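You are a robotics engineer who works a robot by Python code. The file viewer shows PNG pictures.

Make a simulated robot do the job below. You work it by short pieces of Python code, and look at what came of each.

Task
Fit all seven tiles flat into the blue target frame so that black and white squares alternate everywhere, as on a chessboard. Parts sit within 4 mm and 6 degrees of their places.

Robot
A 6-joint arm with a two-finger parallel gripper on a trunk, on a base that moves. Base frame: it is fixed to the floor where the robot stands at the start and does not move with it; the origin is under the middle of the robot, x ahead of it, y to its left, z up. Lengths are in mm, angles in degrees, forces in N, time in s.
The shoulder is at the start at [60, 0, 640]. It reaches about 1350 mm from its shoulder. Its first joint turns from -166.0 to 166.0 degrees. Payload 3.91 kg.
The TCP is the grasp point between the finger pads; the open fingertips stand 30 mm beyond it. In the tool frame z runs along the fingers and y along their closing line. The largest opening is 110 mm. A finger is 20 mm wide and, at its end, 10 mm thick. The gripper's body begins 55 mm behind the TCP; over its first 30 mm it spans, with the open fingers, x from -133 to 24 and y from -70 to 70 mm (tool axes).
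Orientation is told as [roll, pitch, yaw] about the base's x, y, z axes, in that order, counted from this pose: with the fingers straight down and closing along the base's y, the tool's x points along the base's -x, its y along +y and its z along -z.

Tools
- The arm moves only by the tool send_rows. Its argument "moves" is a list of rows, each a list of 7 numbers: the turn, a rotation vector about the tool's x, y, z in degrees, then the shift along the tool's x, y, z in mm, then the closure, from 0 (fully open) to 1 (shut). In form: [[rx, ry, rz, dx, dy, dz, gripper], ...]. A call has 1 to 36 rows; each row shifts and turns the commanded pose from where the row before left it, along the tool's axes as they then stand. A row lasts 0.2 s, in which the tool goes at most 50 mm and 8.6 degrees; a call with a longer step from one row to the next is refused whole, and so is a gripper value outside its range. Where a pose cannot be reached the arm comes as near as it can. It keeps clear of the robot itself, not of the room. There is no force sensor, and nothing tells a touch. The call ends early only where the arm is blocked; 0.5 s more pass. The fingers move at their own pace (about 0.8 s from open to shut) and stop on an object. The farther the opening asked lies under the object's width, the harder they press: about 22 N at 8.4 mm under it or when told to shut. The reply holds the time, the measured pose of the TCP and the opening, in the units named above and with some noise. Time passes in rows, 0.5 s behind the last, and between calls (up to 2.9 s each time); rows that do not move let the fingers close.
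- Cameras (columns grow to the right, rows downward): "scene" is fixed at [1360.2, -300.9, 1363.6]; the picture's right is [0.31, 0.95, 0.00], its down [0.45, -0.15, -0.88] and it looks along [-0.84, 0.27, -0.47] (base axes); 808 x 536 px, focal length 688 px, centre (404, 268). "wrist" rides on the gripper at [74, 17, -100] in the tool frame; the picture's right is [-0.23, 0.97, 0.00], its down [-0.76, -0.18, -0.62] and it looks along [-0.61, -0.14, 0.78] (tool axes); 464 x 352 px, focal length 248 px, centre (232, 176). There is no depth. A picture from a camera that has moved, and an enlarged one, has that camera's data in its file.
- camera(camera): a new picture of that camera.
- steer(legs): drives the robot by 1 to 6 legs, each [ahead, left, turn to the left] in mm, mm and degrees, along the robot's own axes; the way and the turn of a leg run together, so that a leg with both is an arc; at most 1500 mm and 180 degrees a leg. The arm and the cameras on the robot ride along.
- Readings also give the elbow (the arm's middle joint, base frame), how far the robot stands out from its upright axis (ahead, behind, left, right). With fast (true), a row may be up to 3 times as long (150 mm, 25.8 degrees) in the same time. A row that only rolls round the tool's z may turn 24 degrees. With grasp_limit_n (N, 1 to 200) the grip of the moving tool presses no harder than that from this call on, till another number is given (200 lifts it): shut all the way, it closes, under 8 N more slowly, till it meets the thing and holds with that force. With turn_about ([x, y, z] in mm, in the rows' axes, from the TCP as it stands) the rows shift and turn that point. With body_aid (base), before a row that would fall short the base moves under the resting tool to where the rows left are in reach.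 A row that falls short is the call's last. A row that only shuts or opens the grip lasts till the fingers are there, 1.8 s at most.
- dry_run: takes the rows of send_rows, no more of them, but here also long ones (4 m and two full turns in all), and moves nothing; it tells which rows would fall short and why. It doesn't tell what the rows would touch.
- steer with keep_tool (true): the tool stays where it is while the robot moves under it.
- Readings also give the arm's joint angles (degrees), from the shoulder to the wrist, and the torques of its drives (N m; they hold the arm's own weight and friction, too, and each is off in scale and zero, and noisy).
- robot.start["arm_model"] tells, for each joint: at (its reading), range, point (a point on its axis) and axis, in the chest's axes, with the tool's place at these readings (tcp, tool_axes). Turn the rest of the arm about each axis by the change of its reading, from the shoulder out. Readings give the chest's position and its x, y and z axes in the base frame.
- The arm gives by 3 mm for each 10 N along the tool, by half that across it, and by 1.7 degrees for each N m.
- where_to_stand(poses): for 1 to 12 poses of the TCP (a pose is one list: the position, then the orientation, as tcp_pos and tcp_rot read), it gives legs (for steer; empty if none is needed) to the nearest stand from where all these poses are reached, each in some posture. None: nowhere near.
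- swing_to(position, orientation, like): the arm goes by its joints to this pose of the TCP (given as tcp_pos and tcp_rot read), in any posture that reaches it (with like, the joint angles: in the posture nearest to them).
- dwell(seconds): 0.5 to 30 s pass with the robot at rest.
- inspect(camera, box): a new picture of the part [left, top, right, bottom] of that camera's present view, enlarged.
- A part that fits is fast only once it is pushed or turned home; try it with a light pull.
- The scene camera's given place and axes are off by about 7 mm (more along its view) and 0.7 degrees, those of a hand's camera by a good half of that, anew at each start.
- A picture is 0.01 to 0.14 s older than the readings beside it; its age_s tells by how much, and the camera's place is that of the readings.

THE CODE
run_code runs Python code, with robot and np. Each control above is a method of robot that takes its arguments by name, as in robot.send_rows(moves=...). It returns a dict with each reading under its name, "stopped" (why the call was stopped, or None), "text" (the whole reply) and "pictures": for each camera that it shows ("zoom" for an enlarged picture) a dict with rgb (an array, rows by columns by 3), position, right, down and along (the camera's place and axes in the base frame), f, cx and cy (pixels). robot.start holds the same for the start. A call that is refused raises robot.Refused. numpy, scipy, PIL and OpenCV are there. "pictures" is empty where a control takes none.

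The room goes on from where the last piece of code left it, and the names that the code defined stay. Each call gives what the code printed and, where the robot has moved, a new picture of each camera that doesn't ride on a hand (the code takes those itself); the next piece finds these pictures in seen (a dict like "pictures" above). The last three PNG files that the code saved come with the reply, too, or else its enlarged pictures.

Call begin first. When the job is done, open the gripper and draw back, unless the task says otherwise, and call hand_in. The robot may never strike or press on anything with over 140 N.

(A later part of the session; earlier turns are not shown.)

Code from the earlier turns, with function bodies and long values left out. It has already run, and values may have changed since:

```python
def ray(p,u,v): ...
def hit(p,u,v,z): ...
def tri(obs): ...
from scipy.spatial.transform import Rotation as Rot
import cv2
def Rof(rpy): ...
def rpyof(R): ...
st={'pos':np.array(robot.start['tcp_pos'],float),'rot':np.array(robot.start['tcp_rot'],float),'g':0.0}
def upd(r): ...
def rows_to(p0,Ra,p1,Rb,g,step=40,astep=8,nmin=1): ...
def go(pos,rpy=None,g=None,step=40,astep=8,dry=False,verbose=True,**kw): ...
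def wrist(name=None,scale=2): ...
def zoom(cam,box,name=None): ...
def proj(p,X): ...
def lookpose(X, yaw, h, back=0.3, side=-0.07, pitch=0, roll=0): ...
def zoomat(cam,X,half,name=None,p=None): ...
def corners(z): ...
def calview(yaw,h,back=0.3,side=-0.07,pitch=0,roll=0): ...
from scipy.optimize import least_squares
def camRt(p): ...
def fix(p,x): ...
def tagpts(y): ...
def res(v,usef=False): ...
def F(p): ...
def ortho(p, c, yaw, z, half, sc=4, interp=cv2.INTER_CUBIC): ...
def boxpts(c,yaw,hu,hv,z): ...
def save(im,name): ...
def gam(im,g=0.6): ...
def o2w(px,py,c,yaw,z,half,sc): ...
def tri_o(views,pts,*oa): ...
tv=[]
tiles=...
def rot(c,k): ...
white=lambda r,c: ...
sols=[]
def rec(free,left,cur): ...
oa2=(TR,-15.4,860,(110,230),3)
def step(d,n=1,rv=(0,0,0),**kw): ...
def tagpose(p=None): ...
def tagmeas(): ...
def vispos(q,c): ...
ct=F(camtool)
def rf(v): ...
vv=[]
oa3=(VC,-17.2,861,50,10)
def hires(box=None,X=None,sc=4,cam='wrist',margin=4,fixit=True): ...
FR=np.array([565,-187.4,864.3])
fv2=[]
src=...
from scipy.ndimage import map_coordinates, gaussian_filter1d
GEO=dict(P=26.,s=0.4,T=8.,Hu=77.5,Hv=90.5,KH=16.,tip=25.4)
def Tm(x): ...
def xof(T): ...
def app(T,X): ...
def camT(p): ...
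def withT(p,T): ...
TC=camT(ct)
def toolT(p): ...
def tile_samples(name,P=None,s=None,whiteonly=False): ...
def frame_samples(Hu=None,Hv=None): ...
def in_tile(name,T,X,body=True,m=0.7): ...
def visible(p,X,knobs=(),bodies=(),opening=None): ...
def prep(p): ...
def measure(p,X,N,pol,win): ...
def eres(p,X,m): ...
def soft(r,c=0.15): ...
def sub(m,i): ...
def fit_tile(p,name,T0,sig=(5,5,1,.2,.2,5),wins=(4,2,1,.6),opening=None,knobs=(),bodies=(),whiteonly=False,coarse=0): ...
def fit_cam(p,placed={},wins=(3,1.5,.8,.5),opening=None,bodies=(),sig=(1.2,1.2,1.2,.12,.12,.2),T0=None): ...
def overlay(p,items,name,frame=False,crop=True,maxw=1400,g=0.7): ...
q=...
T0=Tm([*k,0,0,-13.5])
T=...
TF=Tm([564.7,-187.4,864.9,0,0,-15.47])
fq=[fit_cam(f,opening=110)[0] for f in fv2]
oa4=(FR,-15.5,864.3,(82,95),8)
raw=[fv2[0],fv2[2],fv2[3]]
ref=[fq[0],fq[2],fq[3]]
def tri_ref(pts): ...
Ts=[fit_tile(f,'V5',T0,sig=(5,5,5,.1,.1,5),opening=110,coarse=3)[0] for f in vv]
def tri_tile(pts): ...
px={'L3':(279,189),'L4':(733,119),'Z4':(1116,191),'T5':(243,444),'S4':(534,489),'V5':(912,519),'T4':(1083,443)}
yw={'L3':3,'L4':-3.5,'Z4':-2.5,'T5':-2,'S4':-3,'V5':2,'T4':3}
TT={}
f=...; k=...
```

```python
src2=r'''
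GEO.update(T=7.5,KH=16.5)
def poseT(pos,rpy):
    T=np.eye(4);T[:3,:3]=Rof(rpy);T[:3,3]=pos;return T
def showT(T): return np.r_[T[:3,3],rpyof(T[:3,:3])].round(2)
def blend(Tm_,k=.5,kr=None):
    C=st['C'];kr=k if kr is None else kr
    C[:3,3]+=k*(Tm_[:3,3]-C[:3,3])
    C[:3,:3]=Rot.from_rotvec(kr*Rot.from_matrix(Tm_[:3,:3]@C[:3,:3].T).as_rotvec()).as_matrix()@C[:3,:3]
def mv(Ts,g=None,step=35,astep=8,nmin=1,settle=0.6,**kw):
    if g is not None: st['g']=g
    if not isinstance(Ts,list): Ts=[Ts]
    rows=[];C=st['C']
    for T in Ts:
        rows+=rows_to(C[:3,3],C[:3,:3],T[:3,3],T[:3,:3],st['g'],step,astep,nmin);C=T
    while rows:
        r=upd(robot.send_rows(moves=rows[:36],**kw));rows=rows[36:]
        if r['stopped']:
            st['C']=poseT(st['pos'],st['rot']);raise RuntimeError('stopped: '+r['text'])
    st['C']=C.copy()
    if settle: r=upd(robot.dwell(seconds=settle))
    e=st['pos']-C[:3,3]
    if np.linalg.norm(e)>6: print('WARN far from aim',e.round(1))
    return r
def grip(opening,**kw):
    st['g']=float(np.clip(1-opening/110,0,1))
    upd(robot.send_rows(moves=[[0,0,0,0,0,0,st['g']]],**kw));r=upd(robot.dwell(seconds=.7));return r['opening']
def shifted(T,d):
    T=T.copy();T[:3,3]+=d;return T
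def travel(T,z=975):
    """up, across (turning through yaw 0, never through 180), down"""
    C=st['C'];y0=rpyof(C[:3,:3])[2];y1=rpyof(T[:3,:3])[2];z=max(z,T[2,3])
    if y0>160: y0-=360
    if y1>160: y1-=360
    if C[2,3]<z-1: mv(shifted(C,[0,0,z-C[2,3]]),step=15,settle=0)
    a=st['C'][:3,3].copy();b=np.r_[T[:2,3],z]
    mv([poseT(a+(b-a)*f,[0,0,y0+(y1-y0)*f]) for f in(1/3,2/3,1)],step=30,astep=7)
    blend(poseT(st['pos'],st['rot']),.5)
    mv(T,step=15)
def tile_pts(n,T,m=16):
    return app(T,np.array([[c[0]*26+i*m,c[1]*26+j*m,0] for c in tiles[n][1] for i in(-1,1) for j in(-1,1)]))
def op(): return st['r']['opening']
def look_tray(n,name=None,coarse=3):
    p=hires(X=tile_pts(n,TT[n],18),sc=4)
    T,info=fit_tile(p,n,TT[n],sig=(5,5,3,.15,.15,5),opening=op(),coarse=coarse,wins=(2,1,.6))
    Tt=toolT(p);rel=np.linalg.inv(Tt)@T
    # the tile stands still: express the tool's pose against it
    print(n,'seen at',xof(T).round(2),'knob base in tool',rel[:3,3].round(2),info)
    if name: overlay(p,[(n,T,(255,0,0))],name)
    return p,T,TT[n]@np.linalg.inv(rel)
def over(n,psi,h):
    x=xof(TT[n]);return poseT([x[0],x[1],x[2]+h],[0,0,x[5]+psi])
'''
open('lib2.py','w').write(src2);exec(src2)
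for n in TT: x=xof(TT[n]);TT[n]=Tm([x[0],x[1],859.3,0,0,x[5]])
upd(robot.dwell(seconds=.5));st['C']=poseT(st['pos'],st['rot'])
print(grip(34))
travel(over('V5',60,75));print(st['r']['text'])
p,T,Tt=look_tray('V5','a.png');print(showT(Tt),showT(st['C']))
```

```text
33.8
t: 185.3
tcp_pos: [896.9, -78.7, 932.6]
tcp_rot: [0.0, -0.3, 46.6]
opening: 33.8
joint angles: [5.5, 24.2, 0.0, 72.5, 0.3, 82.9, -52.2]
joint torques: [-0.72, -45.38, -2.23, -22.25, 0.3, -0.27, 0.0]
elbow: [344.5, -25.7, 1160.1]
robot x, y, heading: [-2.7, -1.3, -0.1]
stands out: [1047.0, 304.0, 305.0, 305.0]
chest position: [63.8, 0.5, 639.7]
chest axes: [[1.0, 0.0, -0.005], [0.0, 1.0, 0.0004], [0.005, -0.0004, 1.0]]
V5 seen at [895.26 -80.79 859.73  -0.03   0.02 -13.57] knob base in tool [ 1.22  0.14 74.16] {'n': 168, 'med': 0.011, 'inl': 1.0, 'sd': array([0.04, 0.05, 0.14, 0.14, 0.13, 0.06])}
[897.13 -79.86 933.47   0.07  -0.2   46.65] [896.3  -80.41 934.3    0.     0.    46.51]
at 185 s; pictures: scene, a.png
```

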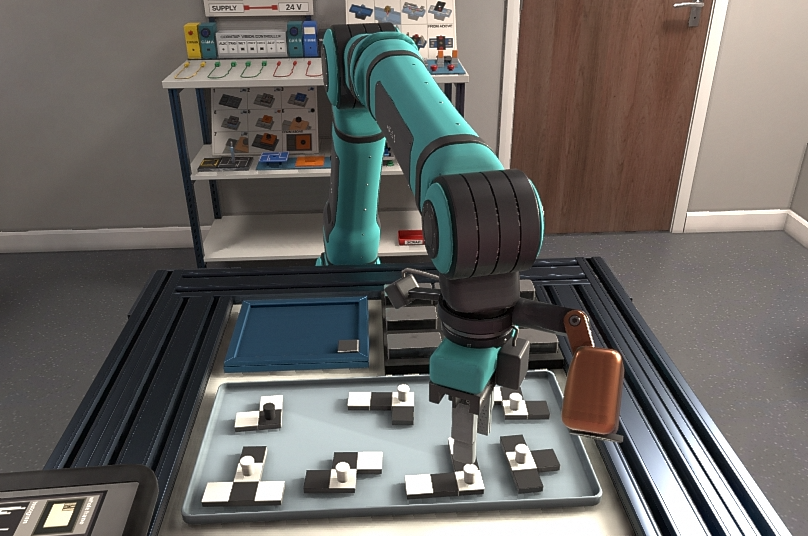

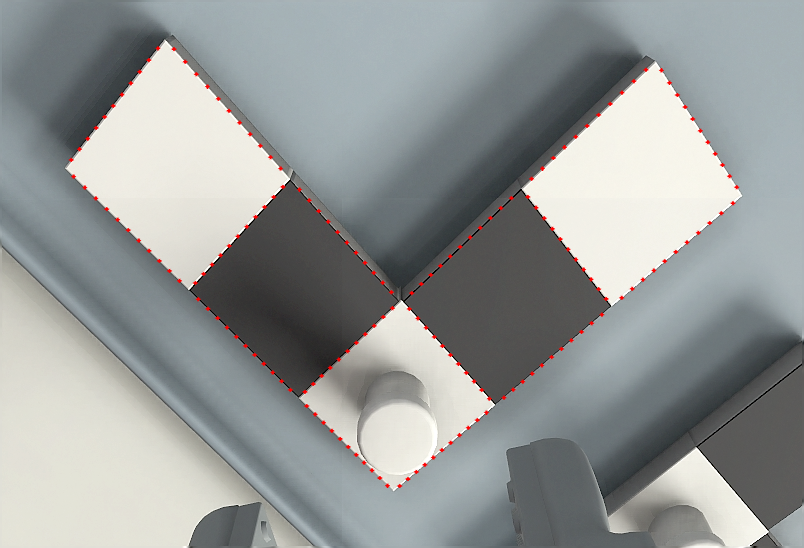

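```python
blend(Tt,.6)
mv(over('V5',60,52),step=10);p,T,Tt=look_tray('V5',coarse=2);blend(Tt,.5)
mv(over('V5',60,32),step=6);p,T,Tt=look_tray('V5','a.png',coarse=2);blend(Tt,.5)
z=zoomat('scene',np.array([896,-80,868.]),45,'b.png')
```

```text
V5 seen at [896.58 -79.99 859.48  -0.02   0.01 -13.48] knob base in tool [ 0.64 -0.45 53.7 ] {'n': 161, 'med': 0.012, 'inl': 1.0, 'sd': array([0.04, 0.05, 0.13, 0.13, 0.13, 0.06])}
V5 seen at [896.41 -80.88 859.46  -0.03   0.04 -13.49] knob base in tool [ 0.12  1.47 31.66] {'n': 154, 'med': 0.011, 'inl': 1.0, 'sd': array([0.04, 0.05, 0.12, 0.13, 0.13, 0.06])}
at 189 s; pictures: scene, a.png, b.png
```

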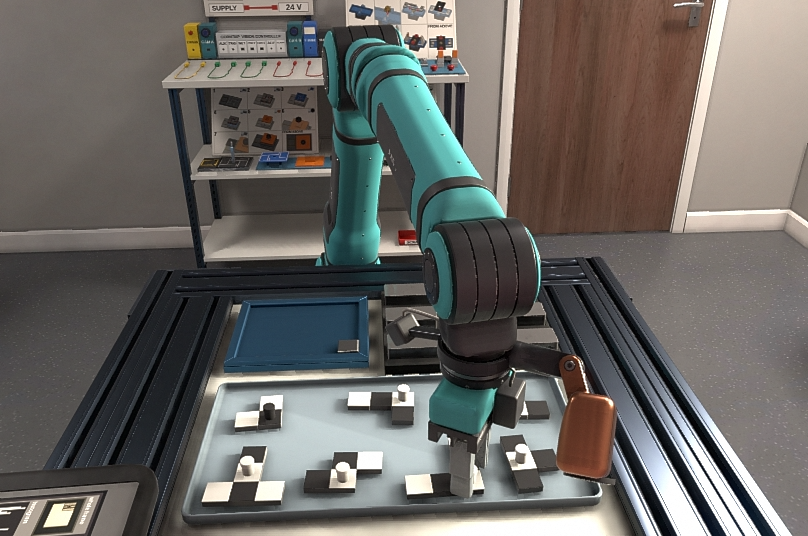

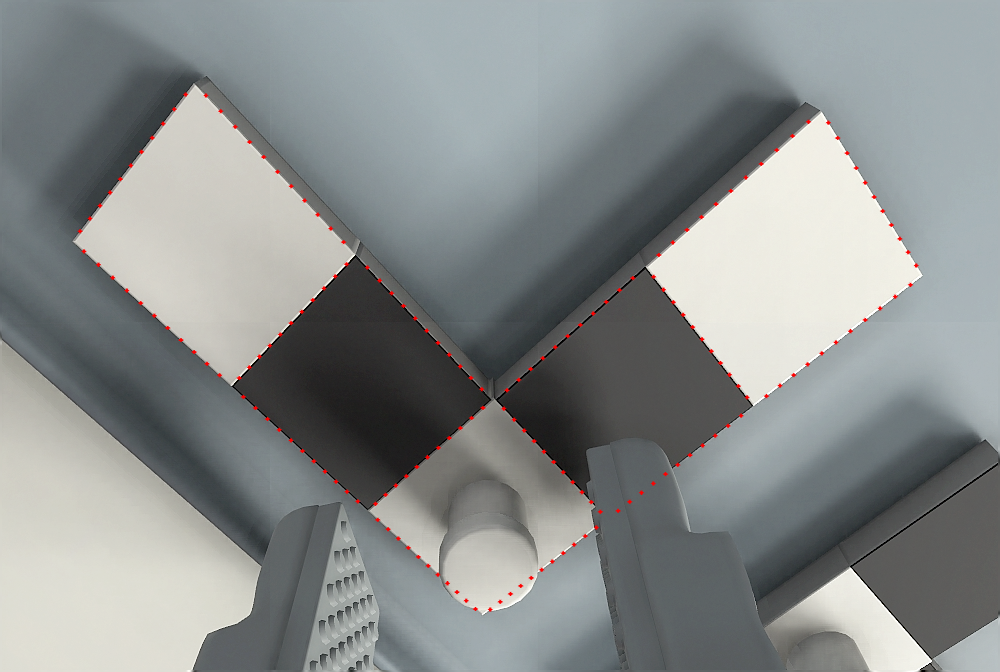

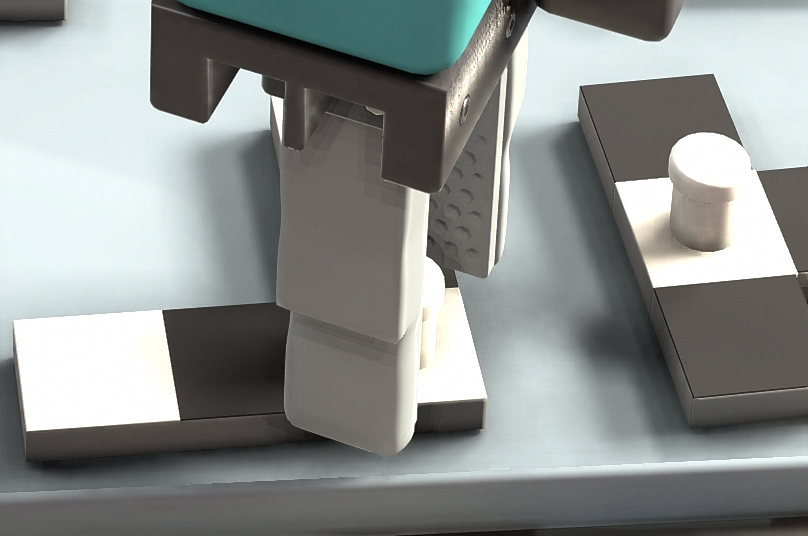

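```python
src3=r'''
def inhand(n,G,name=None,sig=(3,3,3,3,3,5),coarse=0,p=None):
    if p is None:
        p0=F(robot.camera(camera='wrist')['pictures']['wrist'])
        p=hires(X=tile_pts(n,toolT(p0)@G,18),sc=4)
    Tt=toolT(p)
    T,info=fit_tile(p,n,Tt@G,sig=sig,opening=op(),coarse=coarse,wins=(2.5,1.2,.6))
    if name: overlay(p,[(n,T,(255,0,0))],name)
    G2=np.linalg.inv(Tt)@T
    return G2,T,info,p
'''
exec(src3)
mv(over('V5',60,30.3),step=6);p,T,Tt=look_tray('V5',coarse=2);blend(Tt,.4)
G=np.linalg.inv(toolT(p))@T
print('opening',grip(0,grasp_limit_n=20))
G,T,info,p=inhand('V5',G,coarse=2);print('closed',xof(G).round(2),xof(T).round(2),info)
mv(shifted(st['C'],[0,0,25]),step=5)
G,T,info,p=inhand('V5',G,'a.png');print('lifted',xof(G).round(2),xof(T).round(2),info,op())
z=zoomat('scene',np.array([890,-95,885.]),45,'b.png')
```

```text
V5 seen at [896.8  -80.   859.71  -0.04   0.02 -13.51] knob base in tool [ 0.17 -0.53 29.75] {'n': 154, 'med': 0.008, 'inl': 1.0, 'sd': array([0.04, 0.05, 0.12, 0.13, 0.13, 0.06])}
opening 12.7
closed [   0.16   -0.17   29.57 -179.97    0.01 -120.04] [896.47 -79.73 859.55  -0.26   0.1  -13.32] {'n': 134, 'med': 0.014, 'inl': 1.0, 'sd': array([0.05, 0.05, 0.19, 0.32, 0.28, 0.09])}
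lifted [   1.5     1.1    22.81  178.54    1.32 -121.15] [895.18 -82.03 891.22  -1.73  -1.18 -12.17] {'n': 30, 'med': 0.053, 'inl': 0.7, 'sd': array([0.17, 0.25, 1.25, 2.03, 2.26, 0.85])} 0.0
at 194 s; pictures: scene, a.png, b.png
```

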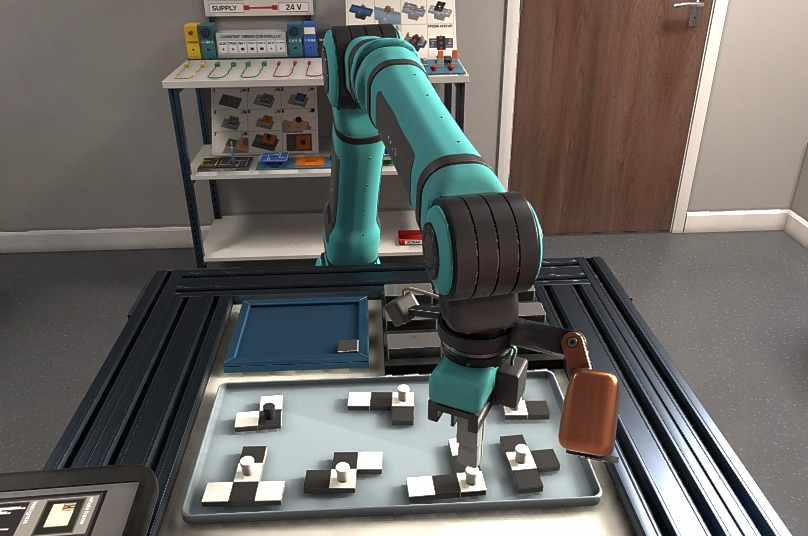

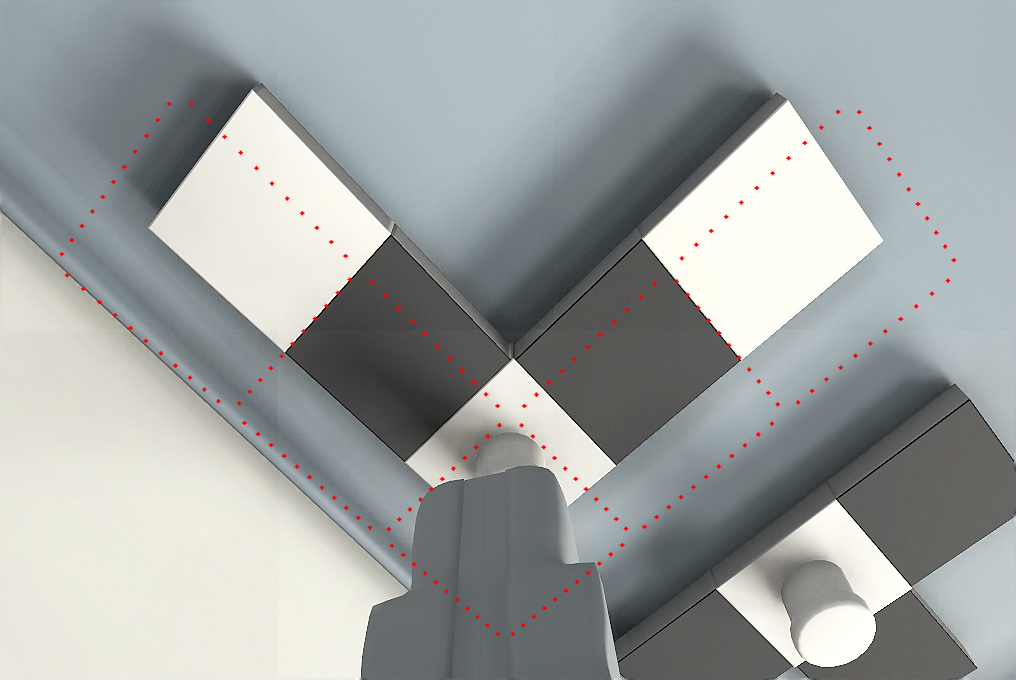

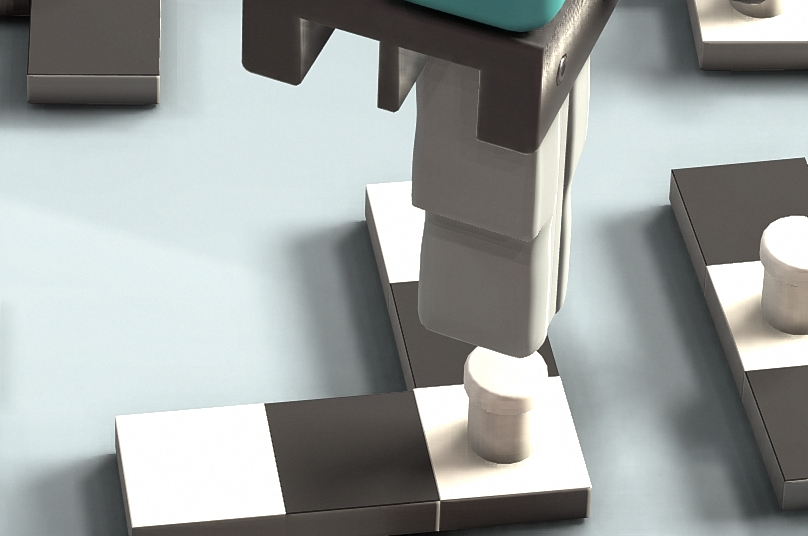

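```python
print(st['r']['text'])
print(grip(34))
mv(over('V5',60,70),step=10)
p,T,Tt=look_tray('V5','a.png',coarse=5)
# side-on look at the knob's profile from the scene camera
z=zoomat('scene',np.array([887,-19,862.]),20,'b.png')
```

```text
t: 193.5
tcp_pos: [897.5, -82.8, 914.2]
tcp_rot: [0.0, 0.3, 46.5]
opening: 0.0
joint angles: [5.5, 24.5, 0.0, 74.0, -0.2, 81.3, -52.1]
joint torques: [-0.57, -46.3, -2.5, -21.26, 0.26, -0.24, 0.05]
elbow: [346.9, -29.1, 1159.1]
robot x, y, heading: [-2.7, -1.3, -0.1]
stands out: [1048.0, 304.0, 305.0, 305.0]
chest position: [63.8, 0.5, 639.7]
chest axes: [[1.0, 0.0, -0.005], [0.0, 1.0, 0.0004], [0.005, -0.0004, 1.0]]
33.8
V5 seen at [898.4  -80.43 858.5   -0.03   0.02 -12.24] knob base in tool [-2.43  0.95 70.26] {'n': 166, 'med': 0.013, 'inl': 1.0, 'sd': array([0.04, 0.05, 0.14, 0.13, 0.13, 0.06])}
at 196 s; pictures: scene, a.png, b.png
```

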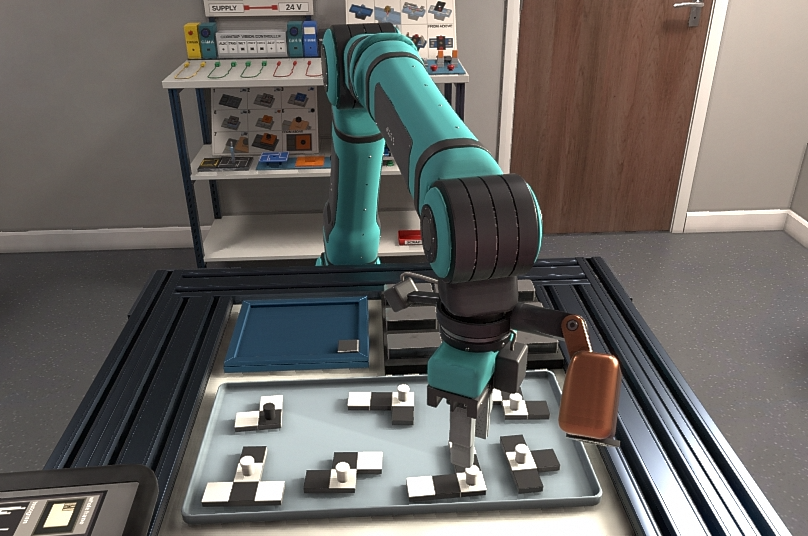

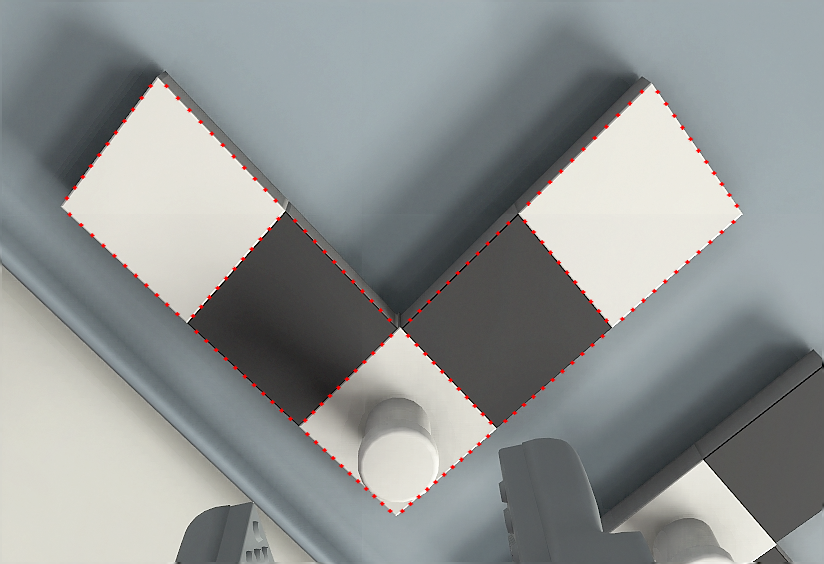

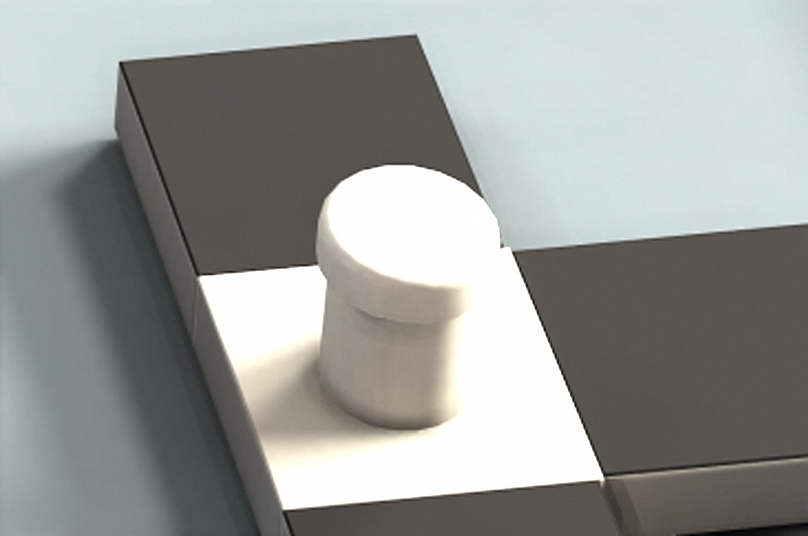

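```python
x=xof(T);TT['V5']=Tm([x[0],x[1],859.3,0,0,x[5]])
Tt=TT['V5']@np.linalg.inv(np.linalg.inv(toolT(p))@T);blend(Tt,.6)
print(grip(26))
mv(over('V5',60,50),step=10);p,T,Tt=look_tray('V5',coarse=2);blend(Tt,.5)
mv(over('V5',60,30),step=6);p,T,Tt=look_tray('V5',coarse=2);blend(Tt,.5)
for h in (28,26.5,25,23.5):
    mv(over('V5',60,h),step=6);p,T,Tt=look_tray('V5',coarse=0);print(h,st['r']['joint torques'])
    C=st['C'];C[:2,3]+=.3*(Tt[:2,3]-C[:2,3])
    if (Tt[2,3]-859.3)-h>1.8: break
overlay(p,[('V5',T,(255,0,0))],'a.png')
z=zoomat('scene',np.array([896,-80,858.]),30,'b.png')
```

```text
25.9
V5 seen at [899.   -78.82 859.18  -0.02   0.02 -12.31] knob base in tool [-0.9  -1.1  49.53] {'n': 153, 'med': 0.013, 'inl': 1.0, 'sd': array([0.04, 0.05, 0.13, 0.14, 0.13, 0.06])}
V5 seen at [898.41 -78.39 858.71  -0.03   0.03 -12.29] knob base in tool [-0.66 -0.05 30.9 ] {'n': 142, 'med': 0.008, 'inl': 1.0, 'sd': array([0.05, 0.05, 0.12, 0.13, 0.13, 0.07])}
V5 seen at [898.3  -79.09 858.53  -0.04   0.01 -12.37] knob base in tool [-0.3   0.89 28.45] {'n': 140, 'med': 0.009, 'inl': 1.0, 'sd': array([0.05, 0.05, 0.12, 0.14, 0.13, 0.07])}
28 [-0.98, -46.12, -2.2, -22.15, 0.3, -0.22, 0.06]
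V5 seen at [898.65 -79.35 859.09  -0.04   0.02 -12.35] knob base in tool [-0.35  0.87 26.99] {'n': 138, 'med': 0.008, 'inl': 1.0, 'sd': array([0.05, 0.05, 0.13, 0.14, 0.13, 0.07])}
26.5 [-0.35, -46.43, -2.25, -21.93, 0.23, -0.22, -0.04]
V5 seen at [898.73 -79.33 859.01  -0.04   0.02 -12.35] knob base in tool [-0.37  0.88 26.77] {'n': 138, 'med': 0.008, 'inl': 1.0, 'sd': array([0.05, 0.05, 0.13, 0.14, 0.13, 0.07])}
25 [-0.68, -41.86, -2.12, -19.34, 0.13, -0.02, 0.0]
V5 seen at [898.69 -79.35 859.02  -0.03   0.02 -12.35] knob base in tool [-0.37  0.88 26.75] {'n': 138, 'med': 0.007, 'inl': 1.0, 'sd': array([0.05, 0.05, 0.13, 0.14, 0.13, 0.07])}
23.5 [-2.33, -39.68, -2.46, -17.56, 0.82, -0.35, 0.04]
at 205 s; pictures: scene, a.png, b.png
```

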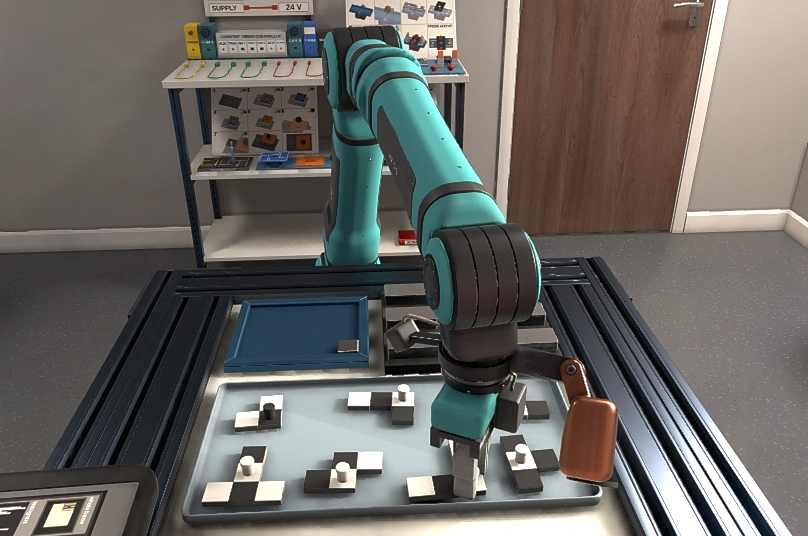

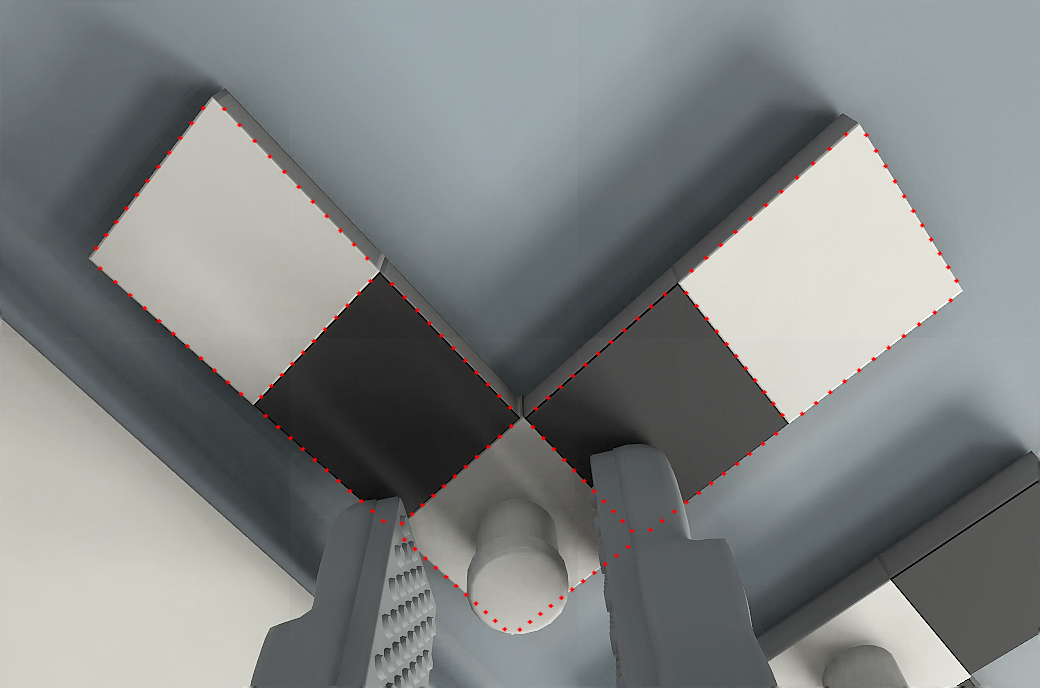

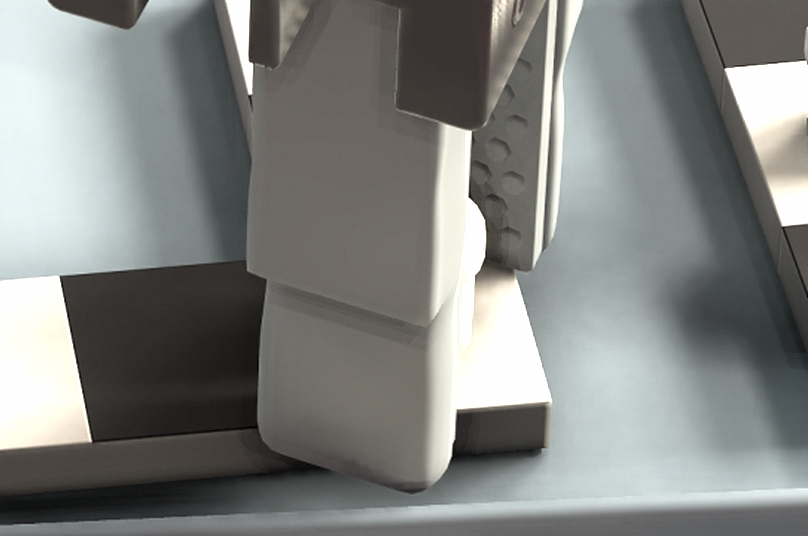

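```python
GEO['tip']=26.8
mv(over('V5',60,26.0),step=6);print(st['r']['joint torques'])
p,T,Tt=look_tray('V5',coarse=0);G=np.linalg.inv(toolT(p))@T
print('opening',grip(0,grasp_limit_n=200),st['r']['joint torques'])
G,T,info,p=inhand('V5',G,coarse=2);print('closed',xof(G).round(2),xof(T).round(2),info)
for i in range(3):
    mv(shifted(st['C'],[0,0,2]),step=5)
    G,T,info,p=inhand('V5',G,'a.png');print('lifted',xof(G).round(2),xof(T).round(2),info,op(),st['r']['joint torques'])
z=zoomat('scene',np.array([890,-95,858.]),45,'b.png')
```

```text
[-0.32, -45.52, -2.04, -20.9, 0.32, -0.2, -0.07]
V5 seen at [896.74 -79.63 859.5    0.     0.01 -12.32] knob base in tool [ 1.42 -0.15 26.79] {'n': 77, 'med': 0.008, 'inl': 1.0, 'sd': array([0.05, 0.19, 0.22, 0.15, 0.14, 0.12])}
opening 12.4 [-0.13, -43.86, -2.23, -20.61, 0.35, -0.27, 0.04]
closed [  -0.4    -0.19   27.04  179.73   -0.11 -119.26] [897.85 -78.41 859.53  -0.24   0.17 -13.05] {'n': 132, 'med': 0.014, 'inl': 1.0, 'sd': array([0.05, 0.05, 0.19, 0.31, 0.28, 0.09])}
lifted [  -0.41   -0.19   27.07  179.72   -0.11 -119.26] [898.64 -79.49 859.53  -0.24   0.15 -12.95] {'n': 132, 'med': 0.016, 'inl': 1.0, 'sd': array([0.05, 0.05, 0.19, 0.32, 0.28, 0.09])} 12.4 [-0.84, -46.4, -2.3, -22.47, 0.22, -0.18, 0.03]
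lifted [  -0.42   -0.19   27.08  179.73   -0.12 -119.26] [898.39 -79.37 862.75  -0.15   0.1  -13.07] {'n': 132, 'med': 0.015, 'inl': 1.0, 'sd': array([0.05, 0.05, 0.19, 0.32, 0.28, 0.09])} 12.4 [-0.47, -46.25, -2.37, -22.47, 0.31, -0.23, 0.04]
lifted [  -0.42   -0.19   27.09  179.75   -0.11 -119.26] [898.69 -78.33 865.4   -0.16   0.1  -12.97] {'n': 132, 'med': 0.017, 'inl': 1.0, 'sd': array([0.05, 0.05, 0.19, 0.32, 0.28, 0.09])} 12.4 [-0.72, -46.09, -2.32, -22.6, 0.37, -0.24, -0.04]
at 212 s; pictures: scene, a.png, b.png
```

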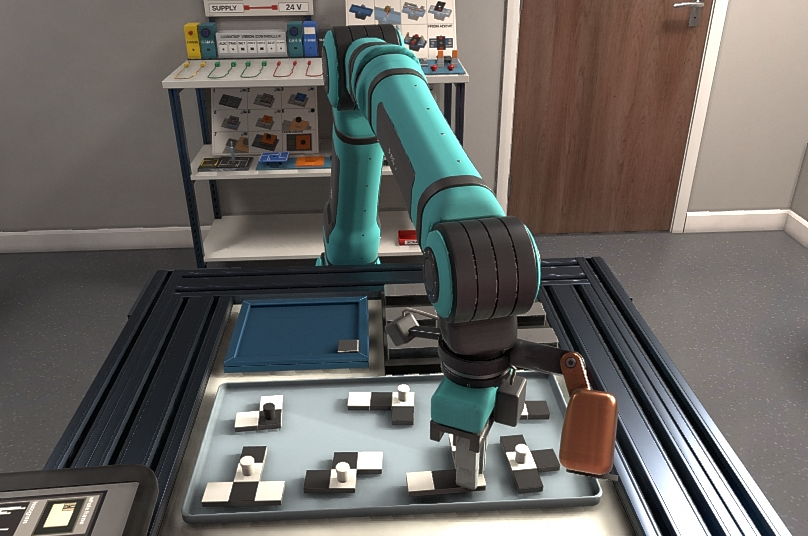

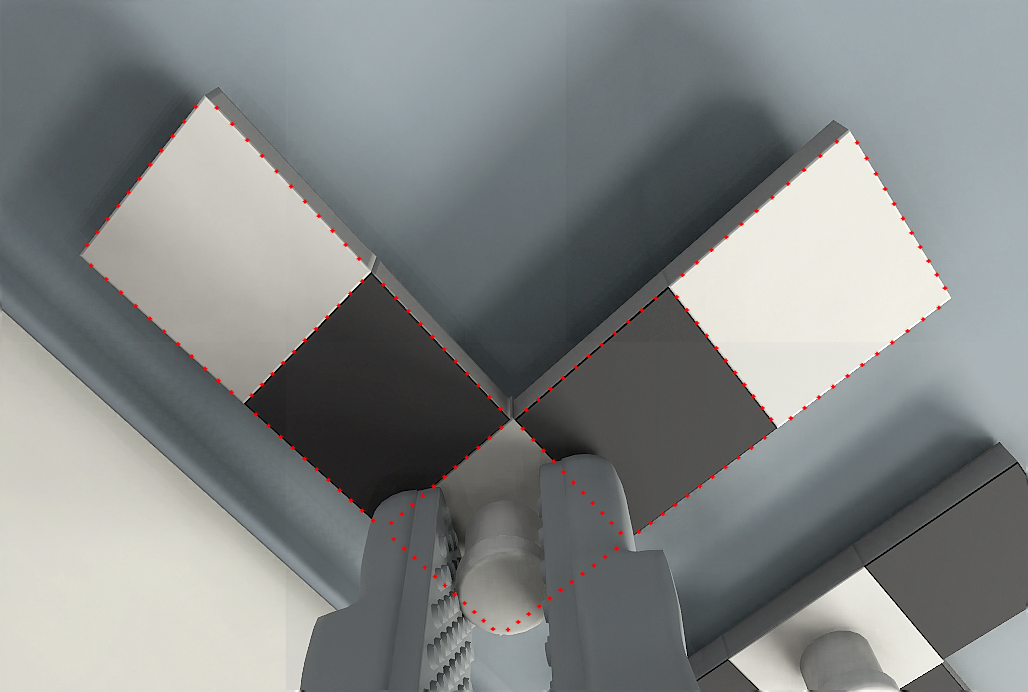

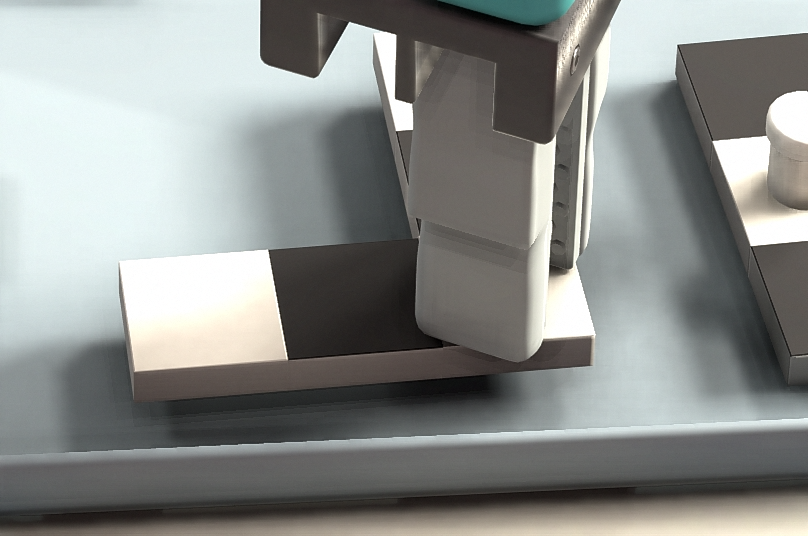

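```python
upd(robot.dwell(seconds=3))
G,T,info,p=inhand('V5',G);print('rest',xof(G).round(2),xof(T).round(2),op())
mv(shifted(st['C'],[0,0,6]),step=6)
G,T,info,p=inhand('V5',G);print('lifted',xof(G).round(2),xof(T).round(2),op())
if op()>10:
    mv(shifted(st['C'],[0,0,24]),step=4)
    G,T,info,p=inhand('V5',G,'a.png');print('lifted',xof(G).round(2),xof(T).round(2),op(),st['r']['joint torques'])
```

```text
rest [  -0.44   -0.19   27.1   179.81   -0.07 -119.26] [898.69 -78.33 865.39  -0.12   0.07 -12.97] 12.4
lifted [  -0.45   -0.19   27.12  179.84   -0.07 -119.26] [898.3  -78.79 871.71  -0.03   0.07 -12.95] 12.4
lifted [  -0.52   -0.16   27.08 -179.58    0.03 -119.38] [897.87 -78.24 893.14   0.48   0.01 -12.93] 12.4 [-0.62, -46.13, -2.19, -22.67, 0.17, -0.35, -0.03]
at 218 s; pictures: scene, a.png
```

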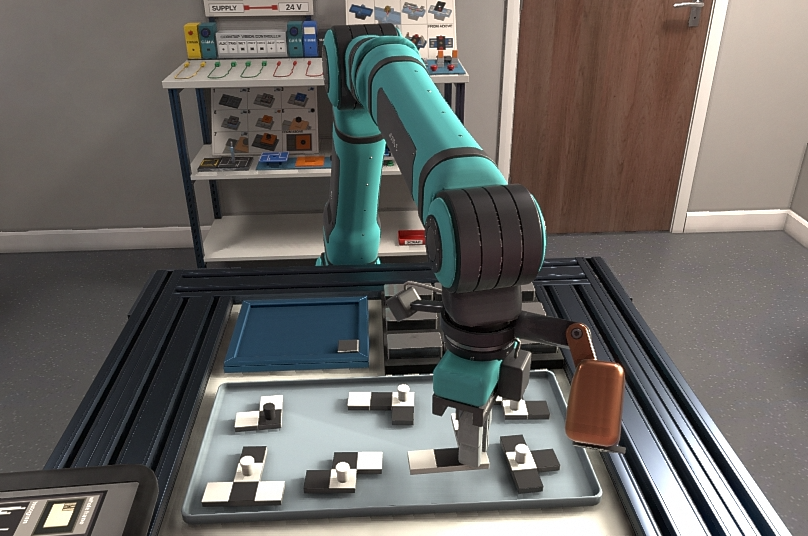

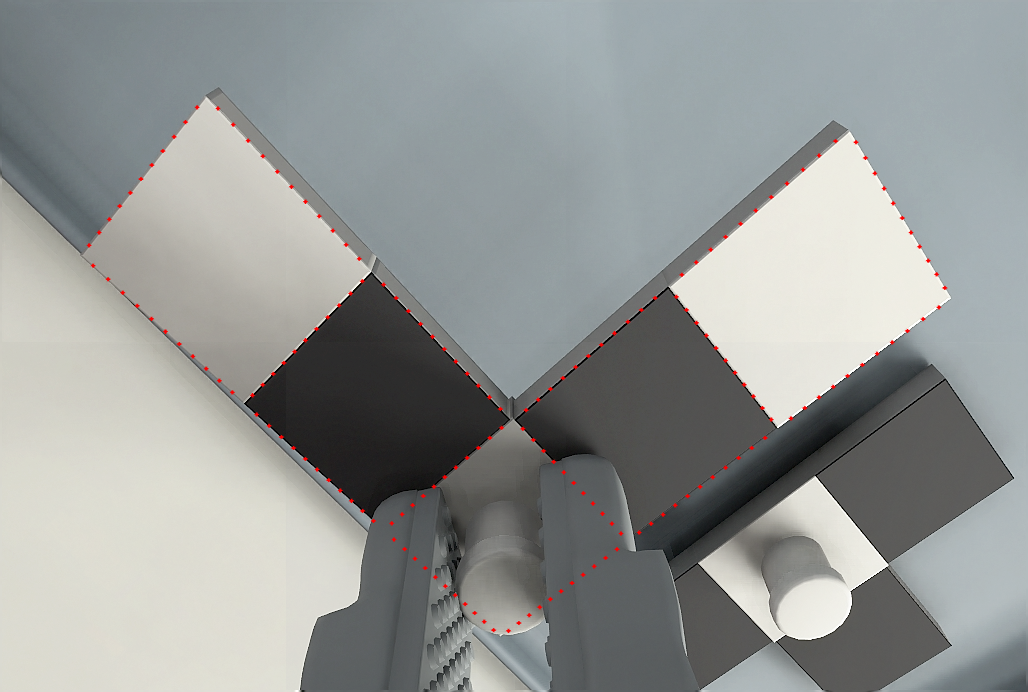

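```python
src4=r'''
SOL={n:v[:3] for n,v in sols[0].items()}
def target(n,a=0,b=0,dz=0,dyaw=0):
    k,r,c=SOL[n];return TF@Tm([(r-2)*26+a,(c-2.5)*26+b,1.5+dz,0,0,90*k+dyaw])
def dev(n,T):
    """tile against its nominal place: du,dv,dz, tilt u, tilt v, yaw"""
    k,r,c=SOL[n];return xof(np.linalg.inv(TF@Tm([(r-2)*26,(c-2.5)*26,1.5,0,0,0]))@T@Tm([0,0,0,0,0,-90*k]))
def carry(T,z=932,vstep=14,astep=4):
    C=st['C'];y0=rpyof(C[:3,:3])[2];y1=rpyof(T[:3,:3])[2];z=max(z,T[2,3])
    if y0>160: y0-=360
    if y1>160: y1-=360
    if C[2,3]<z-1: mv(shifted(C,[0,0,z-C[2,3]]),step=4,settle=0)
    a=st['C'][:3,3].copy();b=np.r_[T[:2,3],z]
    n=int(max(np.linalg.norm(b-a)/vstep,abs(y1-y0)/astep)*1.25)+2
    s_=np.arange(1,n+1);v=np.minimum(1,np.minimum(s_,n+1-s_)/(n*.2));f=np.cumsum(v)/v.sum()
    mv([poseT(a+(b-a)*t,[0,0,y0+(y1-y0)*t]) for t in f],step=40,astep=8.4)
    blend(poseT(st['pos'],st['rot']),.5)
PL={}
def look_place(n,name=None,box=(20,0,444,240),sc=3,refit=True,wins=(3,1.5,.8,.5)):
    global G
    p=hires(box=box,sc=sc)
    Tt=toolT(p);info=None;G2=G
    if refit:
        T,info=fit_tile(p,n,Tt@G,sig=(1,1,1,.7,.7,2),opening=op(),wins=(1.5,.8,.5))
        G2=np.linalg.inv(Tt)@T
    q,ci=fit_cam(p,PL,opening=op(),bodies=[(n,Tt@G2)],wins=wins)
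    Tt=toolT(q);T=Tt@G2;d=dev(n,T)
    print(n,'dev',d.round(2),'| G change',xof(np.linalg.inv(G)@G2).round(2),'inl',info and info['inl'],'| cam',ci['x'][:3],ci['n'],ci['inl'],'sd',ci['sd'][:3],'| open',op(),'tq',[st['r']['joint torques'][i] for i in(0,1,3)])
    if name: overlay(q,[(n,T,(255,0,0))]+[(m,Tp,(0,255,0)) for m,Tp in PL.items()],name,frame=True)
    st['q']=q;st['G2']=G2
    return Tt,T,d
def aim(n,a,b,dz,dyaw=0,step=4):
    mv(target(n,a,b,dz,dyaw)@np.linalg.inv(G),step=step,astep=2)
'''
open('lib4.py','w').write(src4);exec(src4)
G=Tm([-0.44,-0.19,27.1,179.81,-0.07,-119.26])
Tg=target('V5',4,4,25)@np.linalg.inv(G);print(showT(Tg))
print(robot.dry_run(moves=rows_to(st['C'][:3,3],st['C'][:3,:3],Tg[:3,3]+[0,0,15],Rof([0,0,-130]),1))['text'])
carry(Tg);print(op(),st['r']['joint angles'])
aim('V5',4,4,22)
Tt,T,d=look_place('V5','a.png');blend(Tt,.6)
```

```text
[ 502.67 -233.13  918.5     0.03   -0.2  -134.73]
every row is in reach
12.4 [27.8, -8.8, 0.0, 113.5, 0.3, 75.3, 106.9]
V5 dev [ 4.22  4.89 22.54 -0.65  0.12  0.06] | G change [ 0.02 -0.02  0.19  0.62 -0.46  0.09] inl 1.0 | cam [-0.51  1.14 -0.13] 73 0.99 sd [0.66 0.52 0.97] | open 12.4 tq [-0.4, -15.09, -22.14]
at 234 s; pictures: scene, a.png
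```

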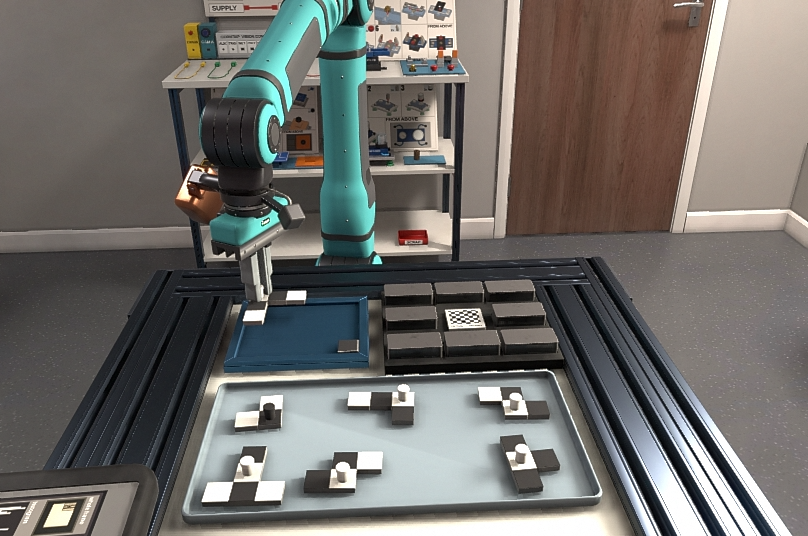

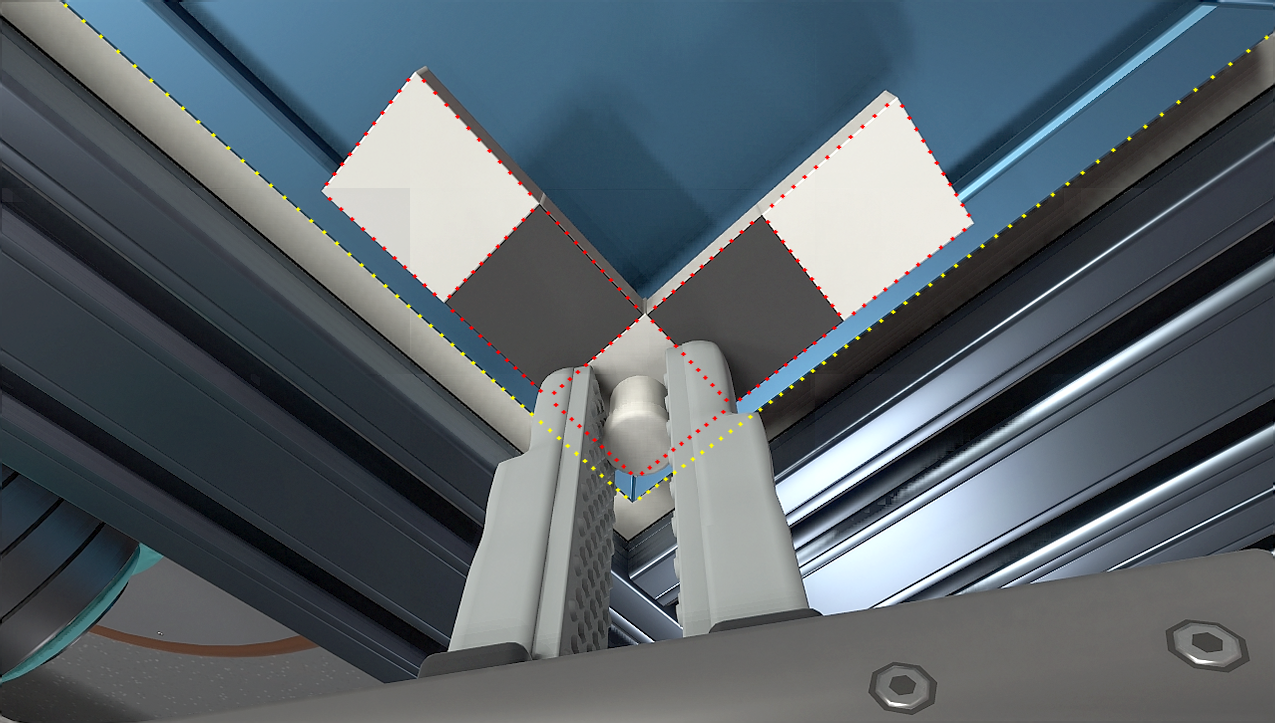

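```python
G=Tm(.5*xof(G@np.eye(4))*0)@G@Tm(.5*xof(np.linalg.inv(G)@st['G2']))
aim('V5',2.5,2.5,9);Tt,T,d=look_place('V5');blend(Tt,.5)
aim('V5',2,2,2,step=3);Tt,T,d=look_place('V5','a.png');blend(Tt,.5)
```

```text
V5 dev [ 2.73  2.7   8.84 -0.78  0.3   0.06] | G change [ 0.01 -0.01  0.2   0.45 -0.32  0.05] inl 0.93 | cam [-1.35  0.76  0.6 ] 68 1.0 sd [0.68 0.52 0.95] | open 12.4 tq [-0.6, -14.97, -22.16]
V5 dev [ 0.79  2.92  3.56 -0.25  0.19  0.06] | G change [ 0.02 -0.    0.17  0.46 -0.18  0.05] inl 0.93 | cam [-0.31  0.6  -0.05] 65 0.98 sd [0.68 0.52 0.94] | open 12.4 tq [-0.49, -14.61, -22.28]
at 238 s; pictures: scene, a.png
```

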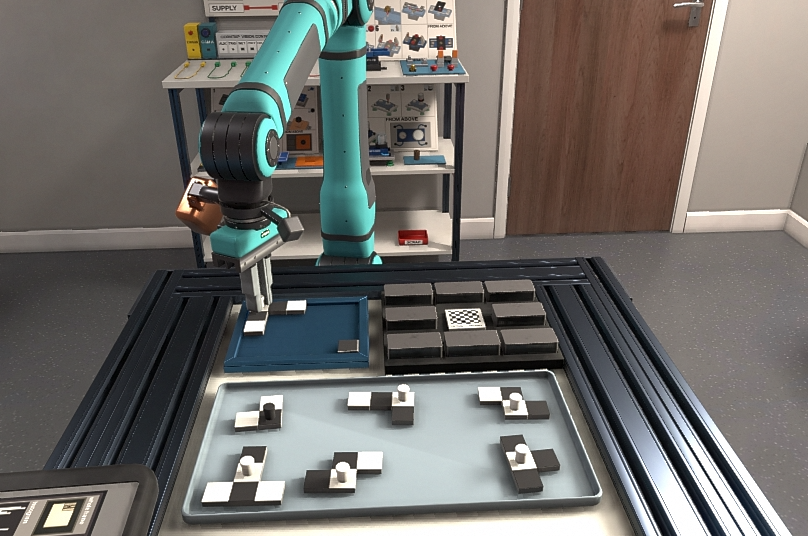

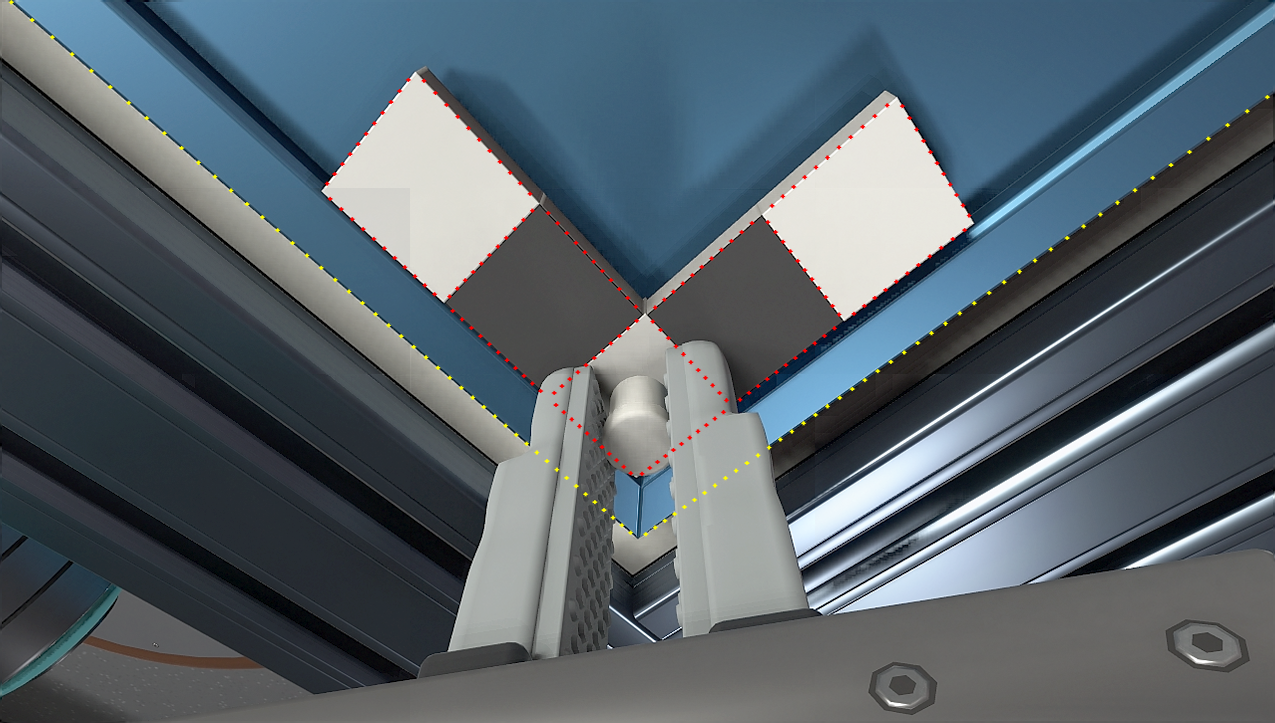

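```python
aim('V5',.6,.6,1,step=2);Tt,T,d=look_place('V5');blend(Tt,.4)
aim('V5',-1.1,-1.1,.6,step=1.5);Tt,T,d=look_place('V5');
aim('V5',-1.1,-1.1,-.6,step=1.5);Tt,T,d=look_place('V5','a.png');
```

```text
V5 dev [ 0.81  1.58  1.34 -0.05  0.08  0.09] | G change [ 0.01 -0.03  0.17  0.34 -0.13  0.06] inl 1.0 | cam [-1.05  0.88  0.35] 64 1.0 sd [0.68 0.51 0.94] | open 12.4 tq [-0.02, -13.68, -19.65]
V5 dev [ 0.37 -0.12  1.8  -0.19  0.02  0.08] | G change [-0.02 -0.12  0.22  0.02 -0.1   0.04] inl 0.95 | cam [-0.48  0.17  0.25] 64 1.0 sd [0.68 0.51 0.94] | open 12.5 tq [0.66, -13.29, -17.78]
V5 dev [ 0.09 -0.26  1.6  -0.08 -0.06  0.08] | G change [-0.02 -0.14  0.25 -0.02 -0.13  0.02] inl 0.93 | cam [-0.89  0.07  0.58] 64 1.0 sd [0.68 0.51 0.95] | open 12.5 tq [1.98, -11.84, -15.42]
at 242 s; pictures: scene, a.png
```

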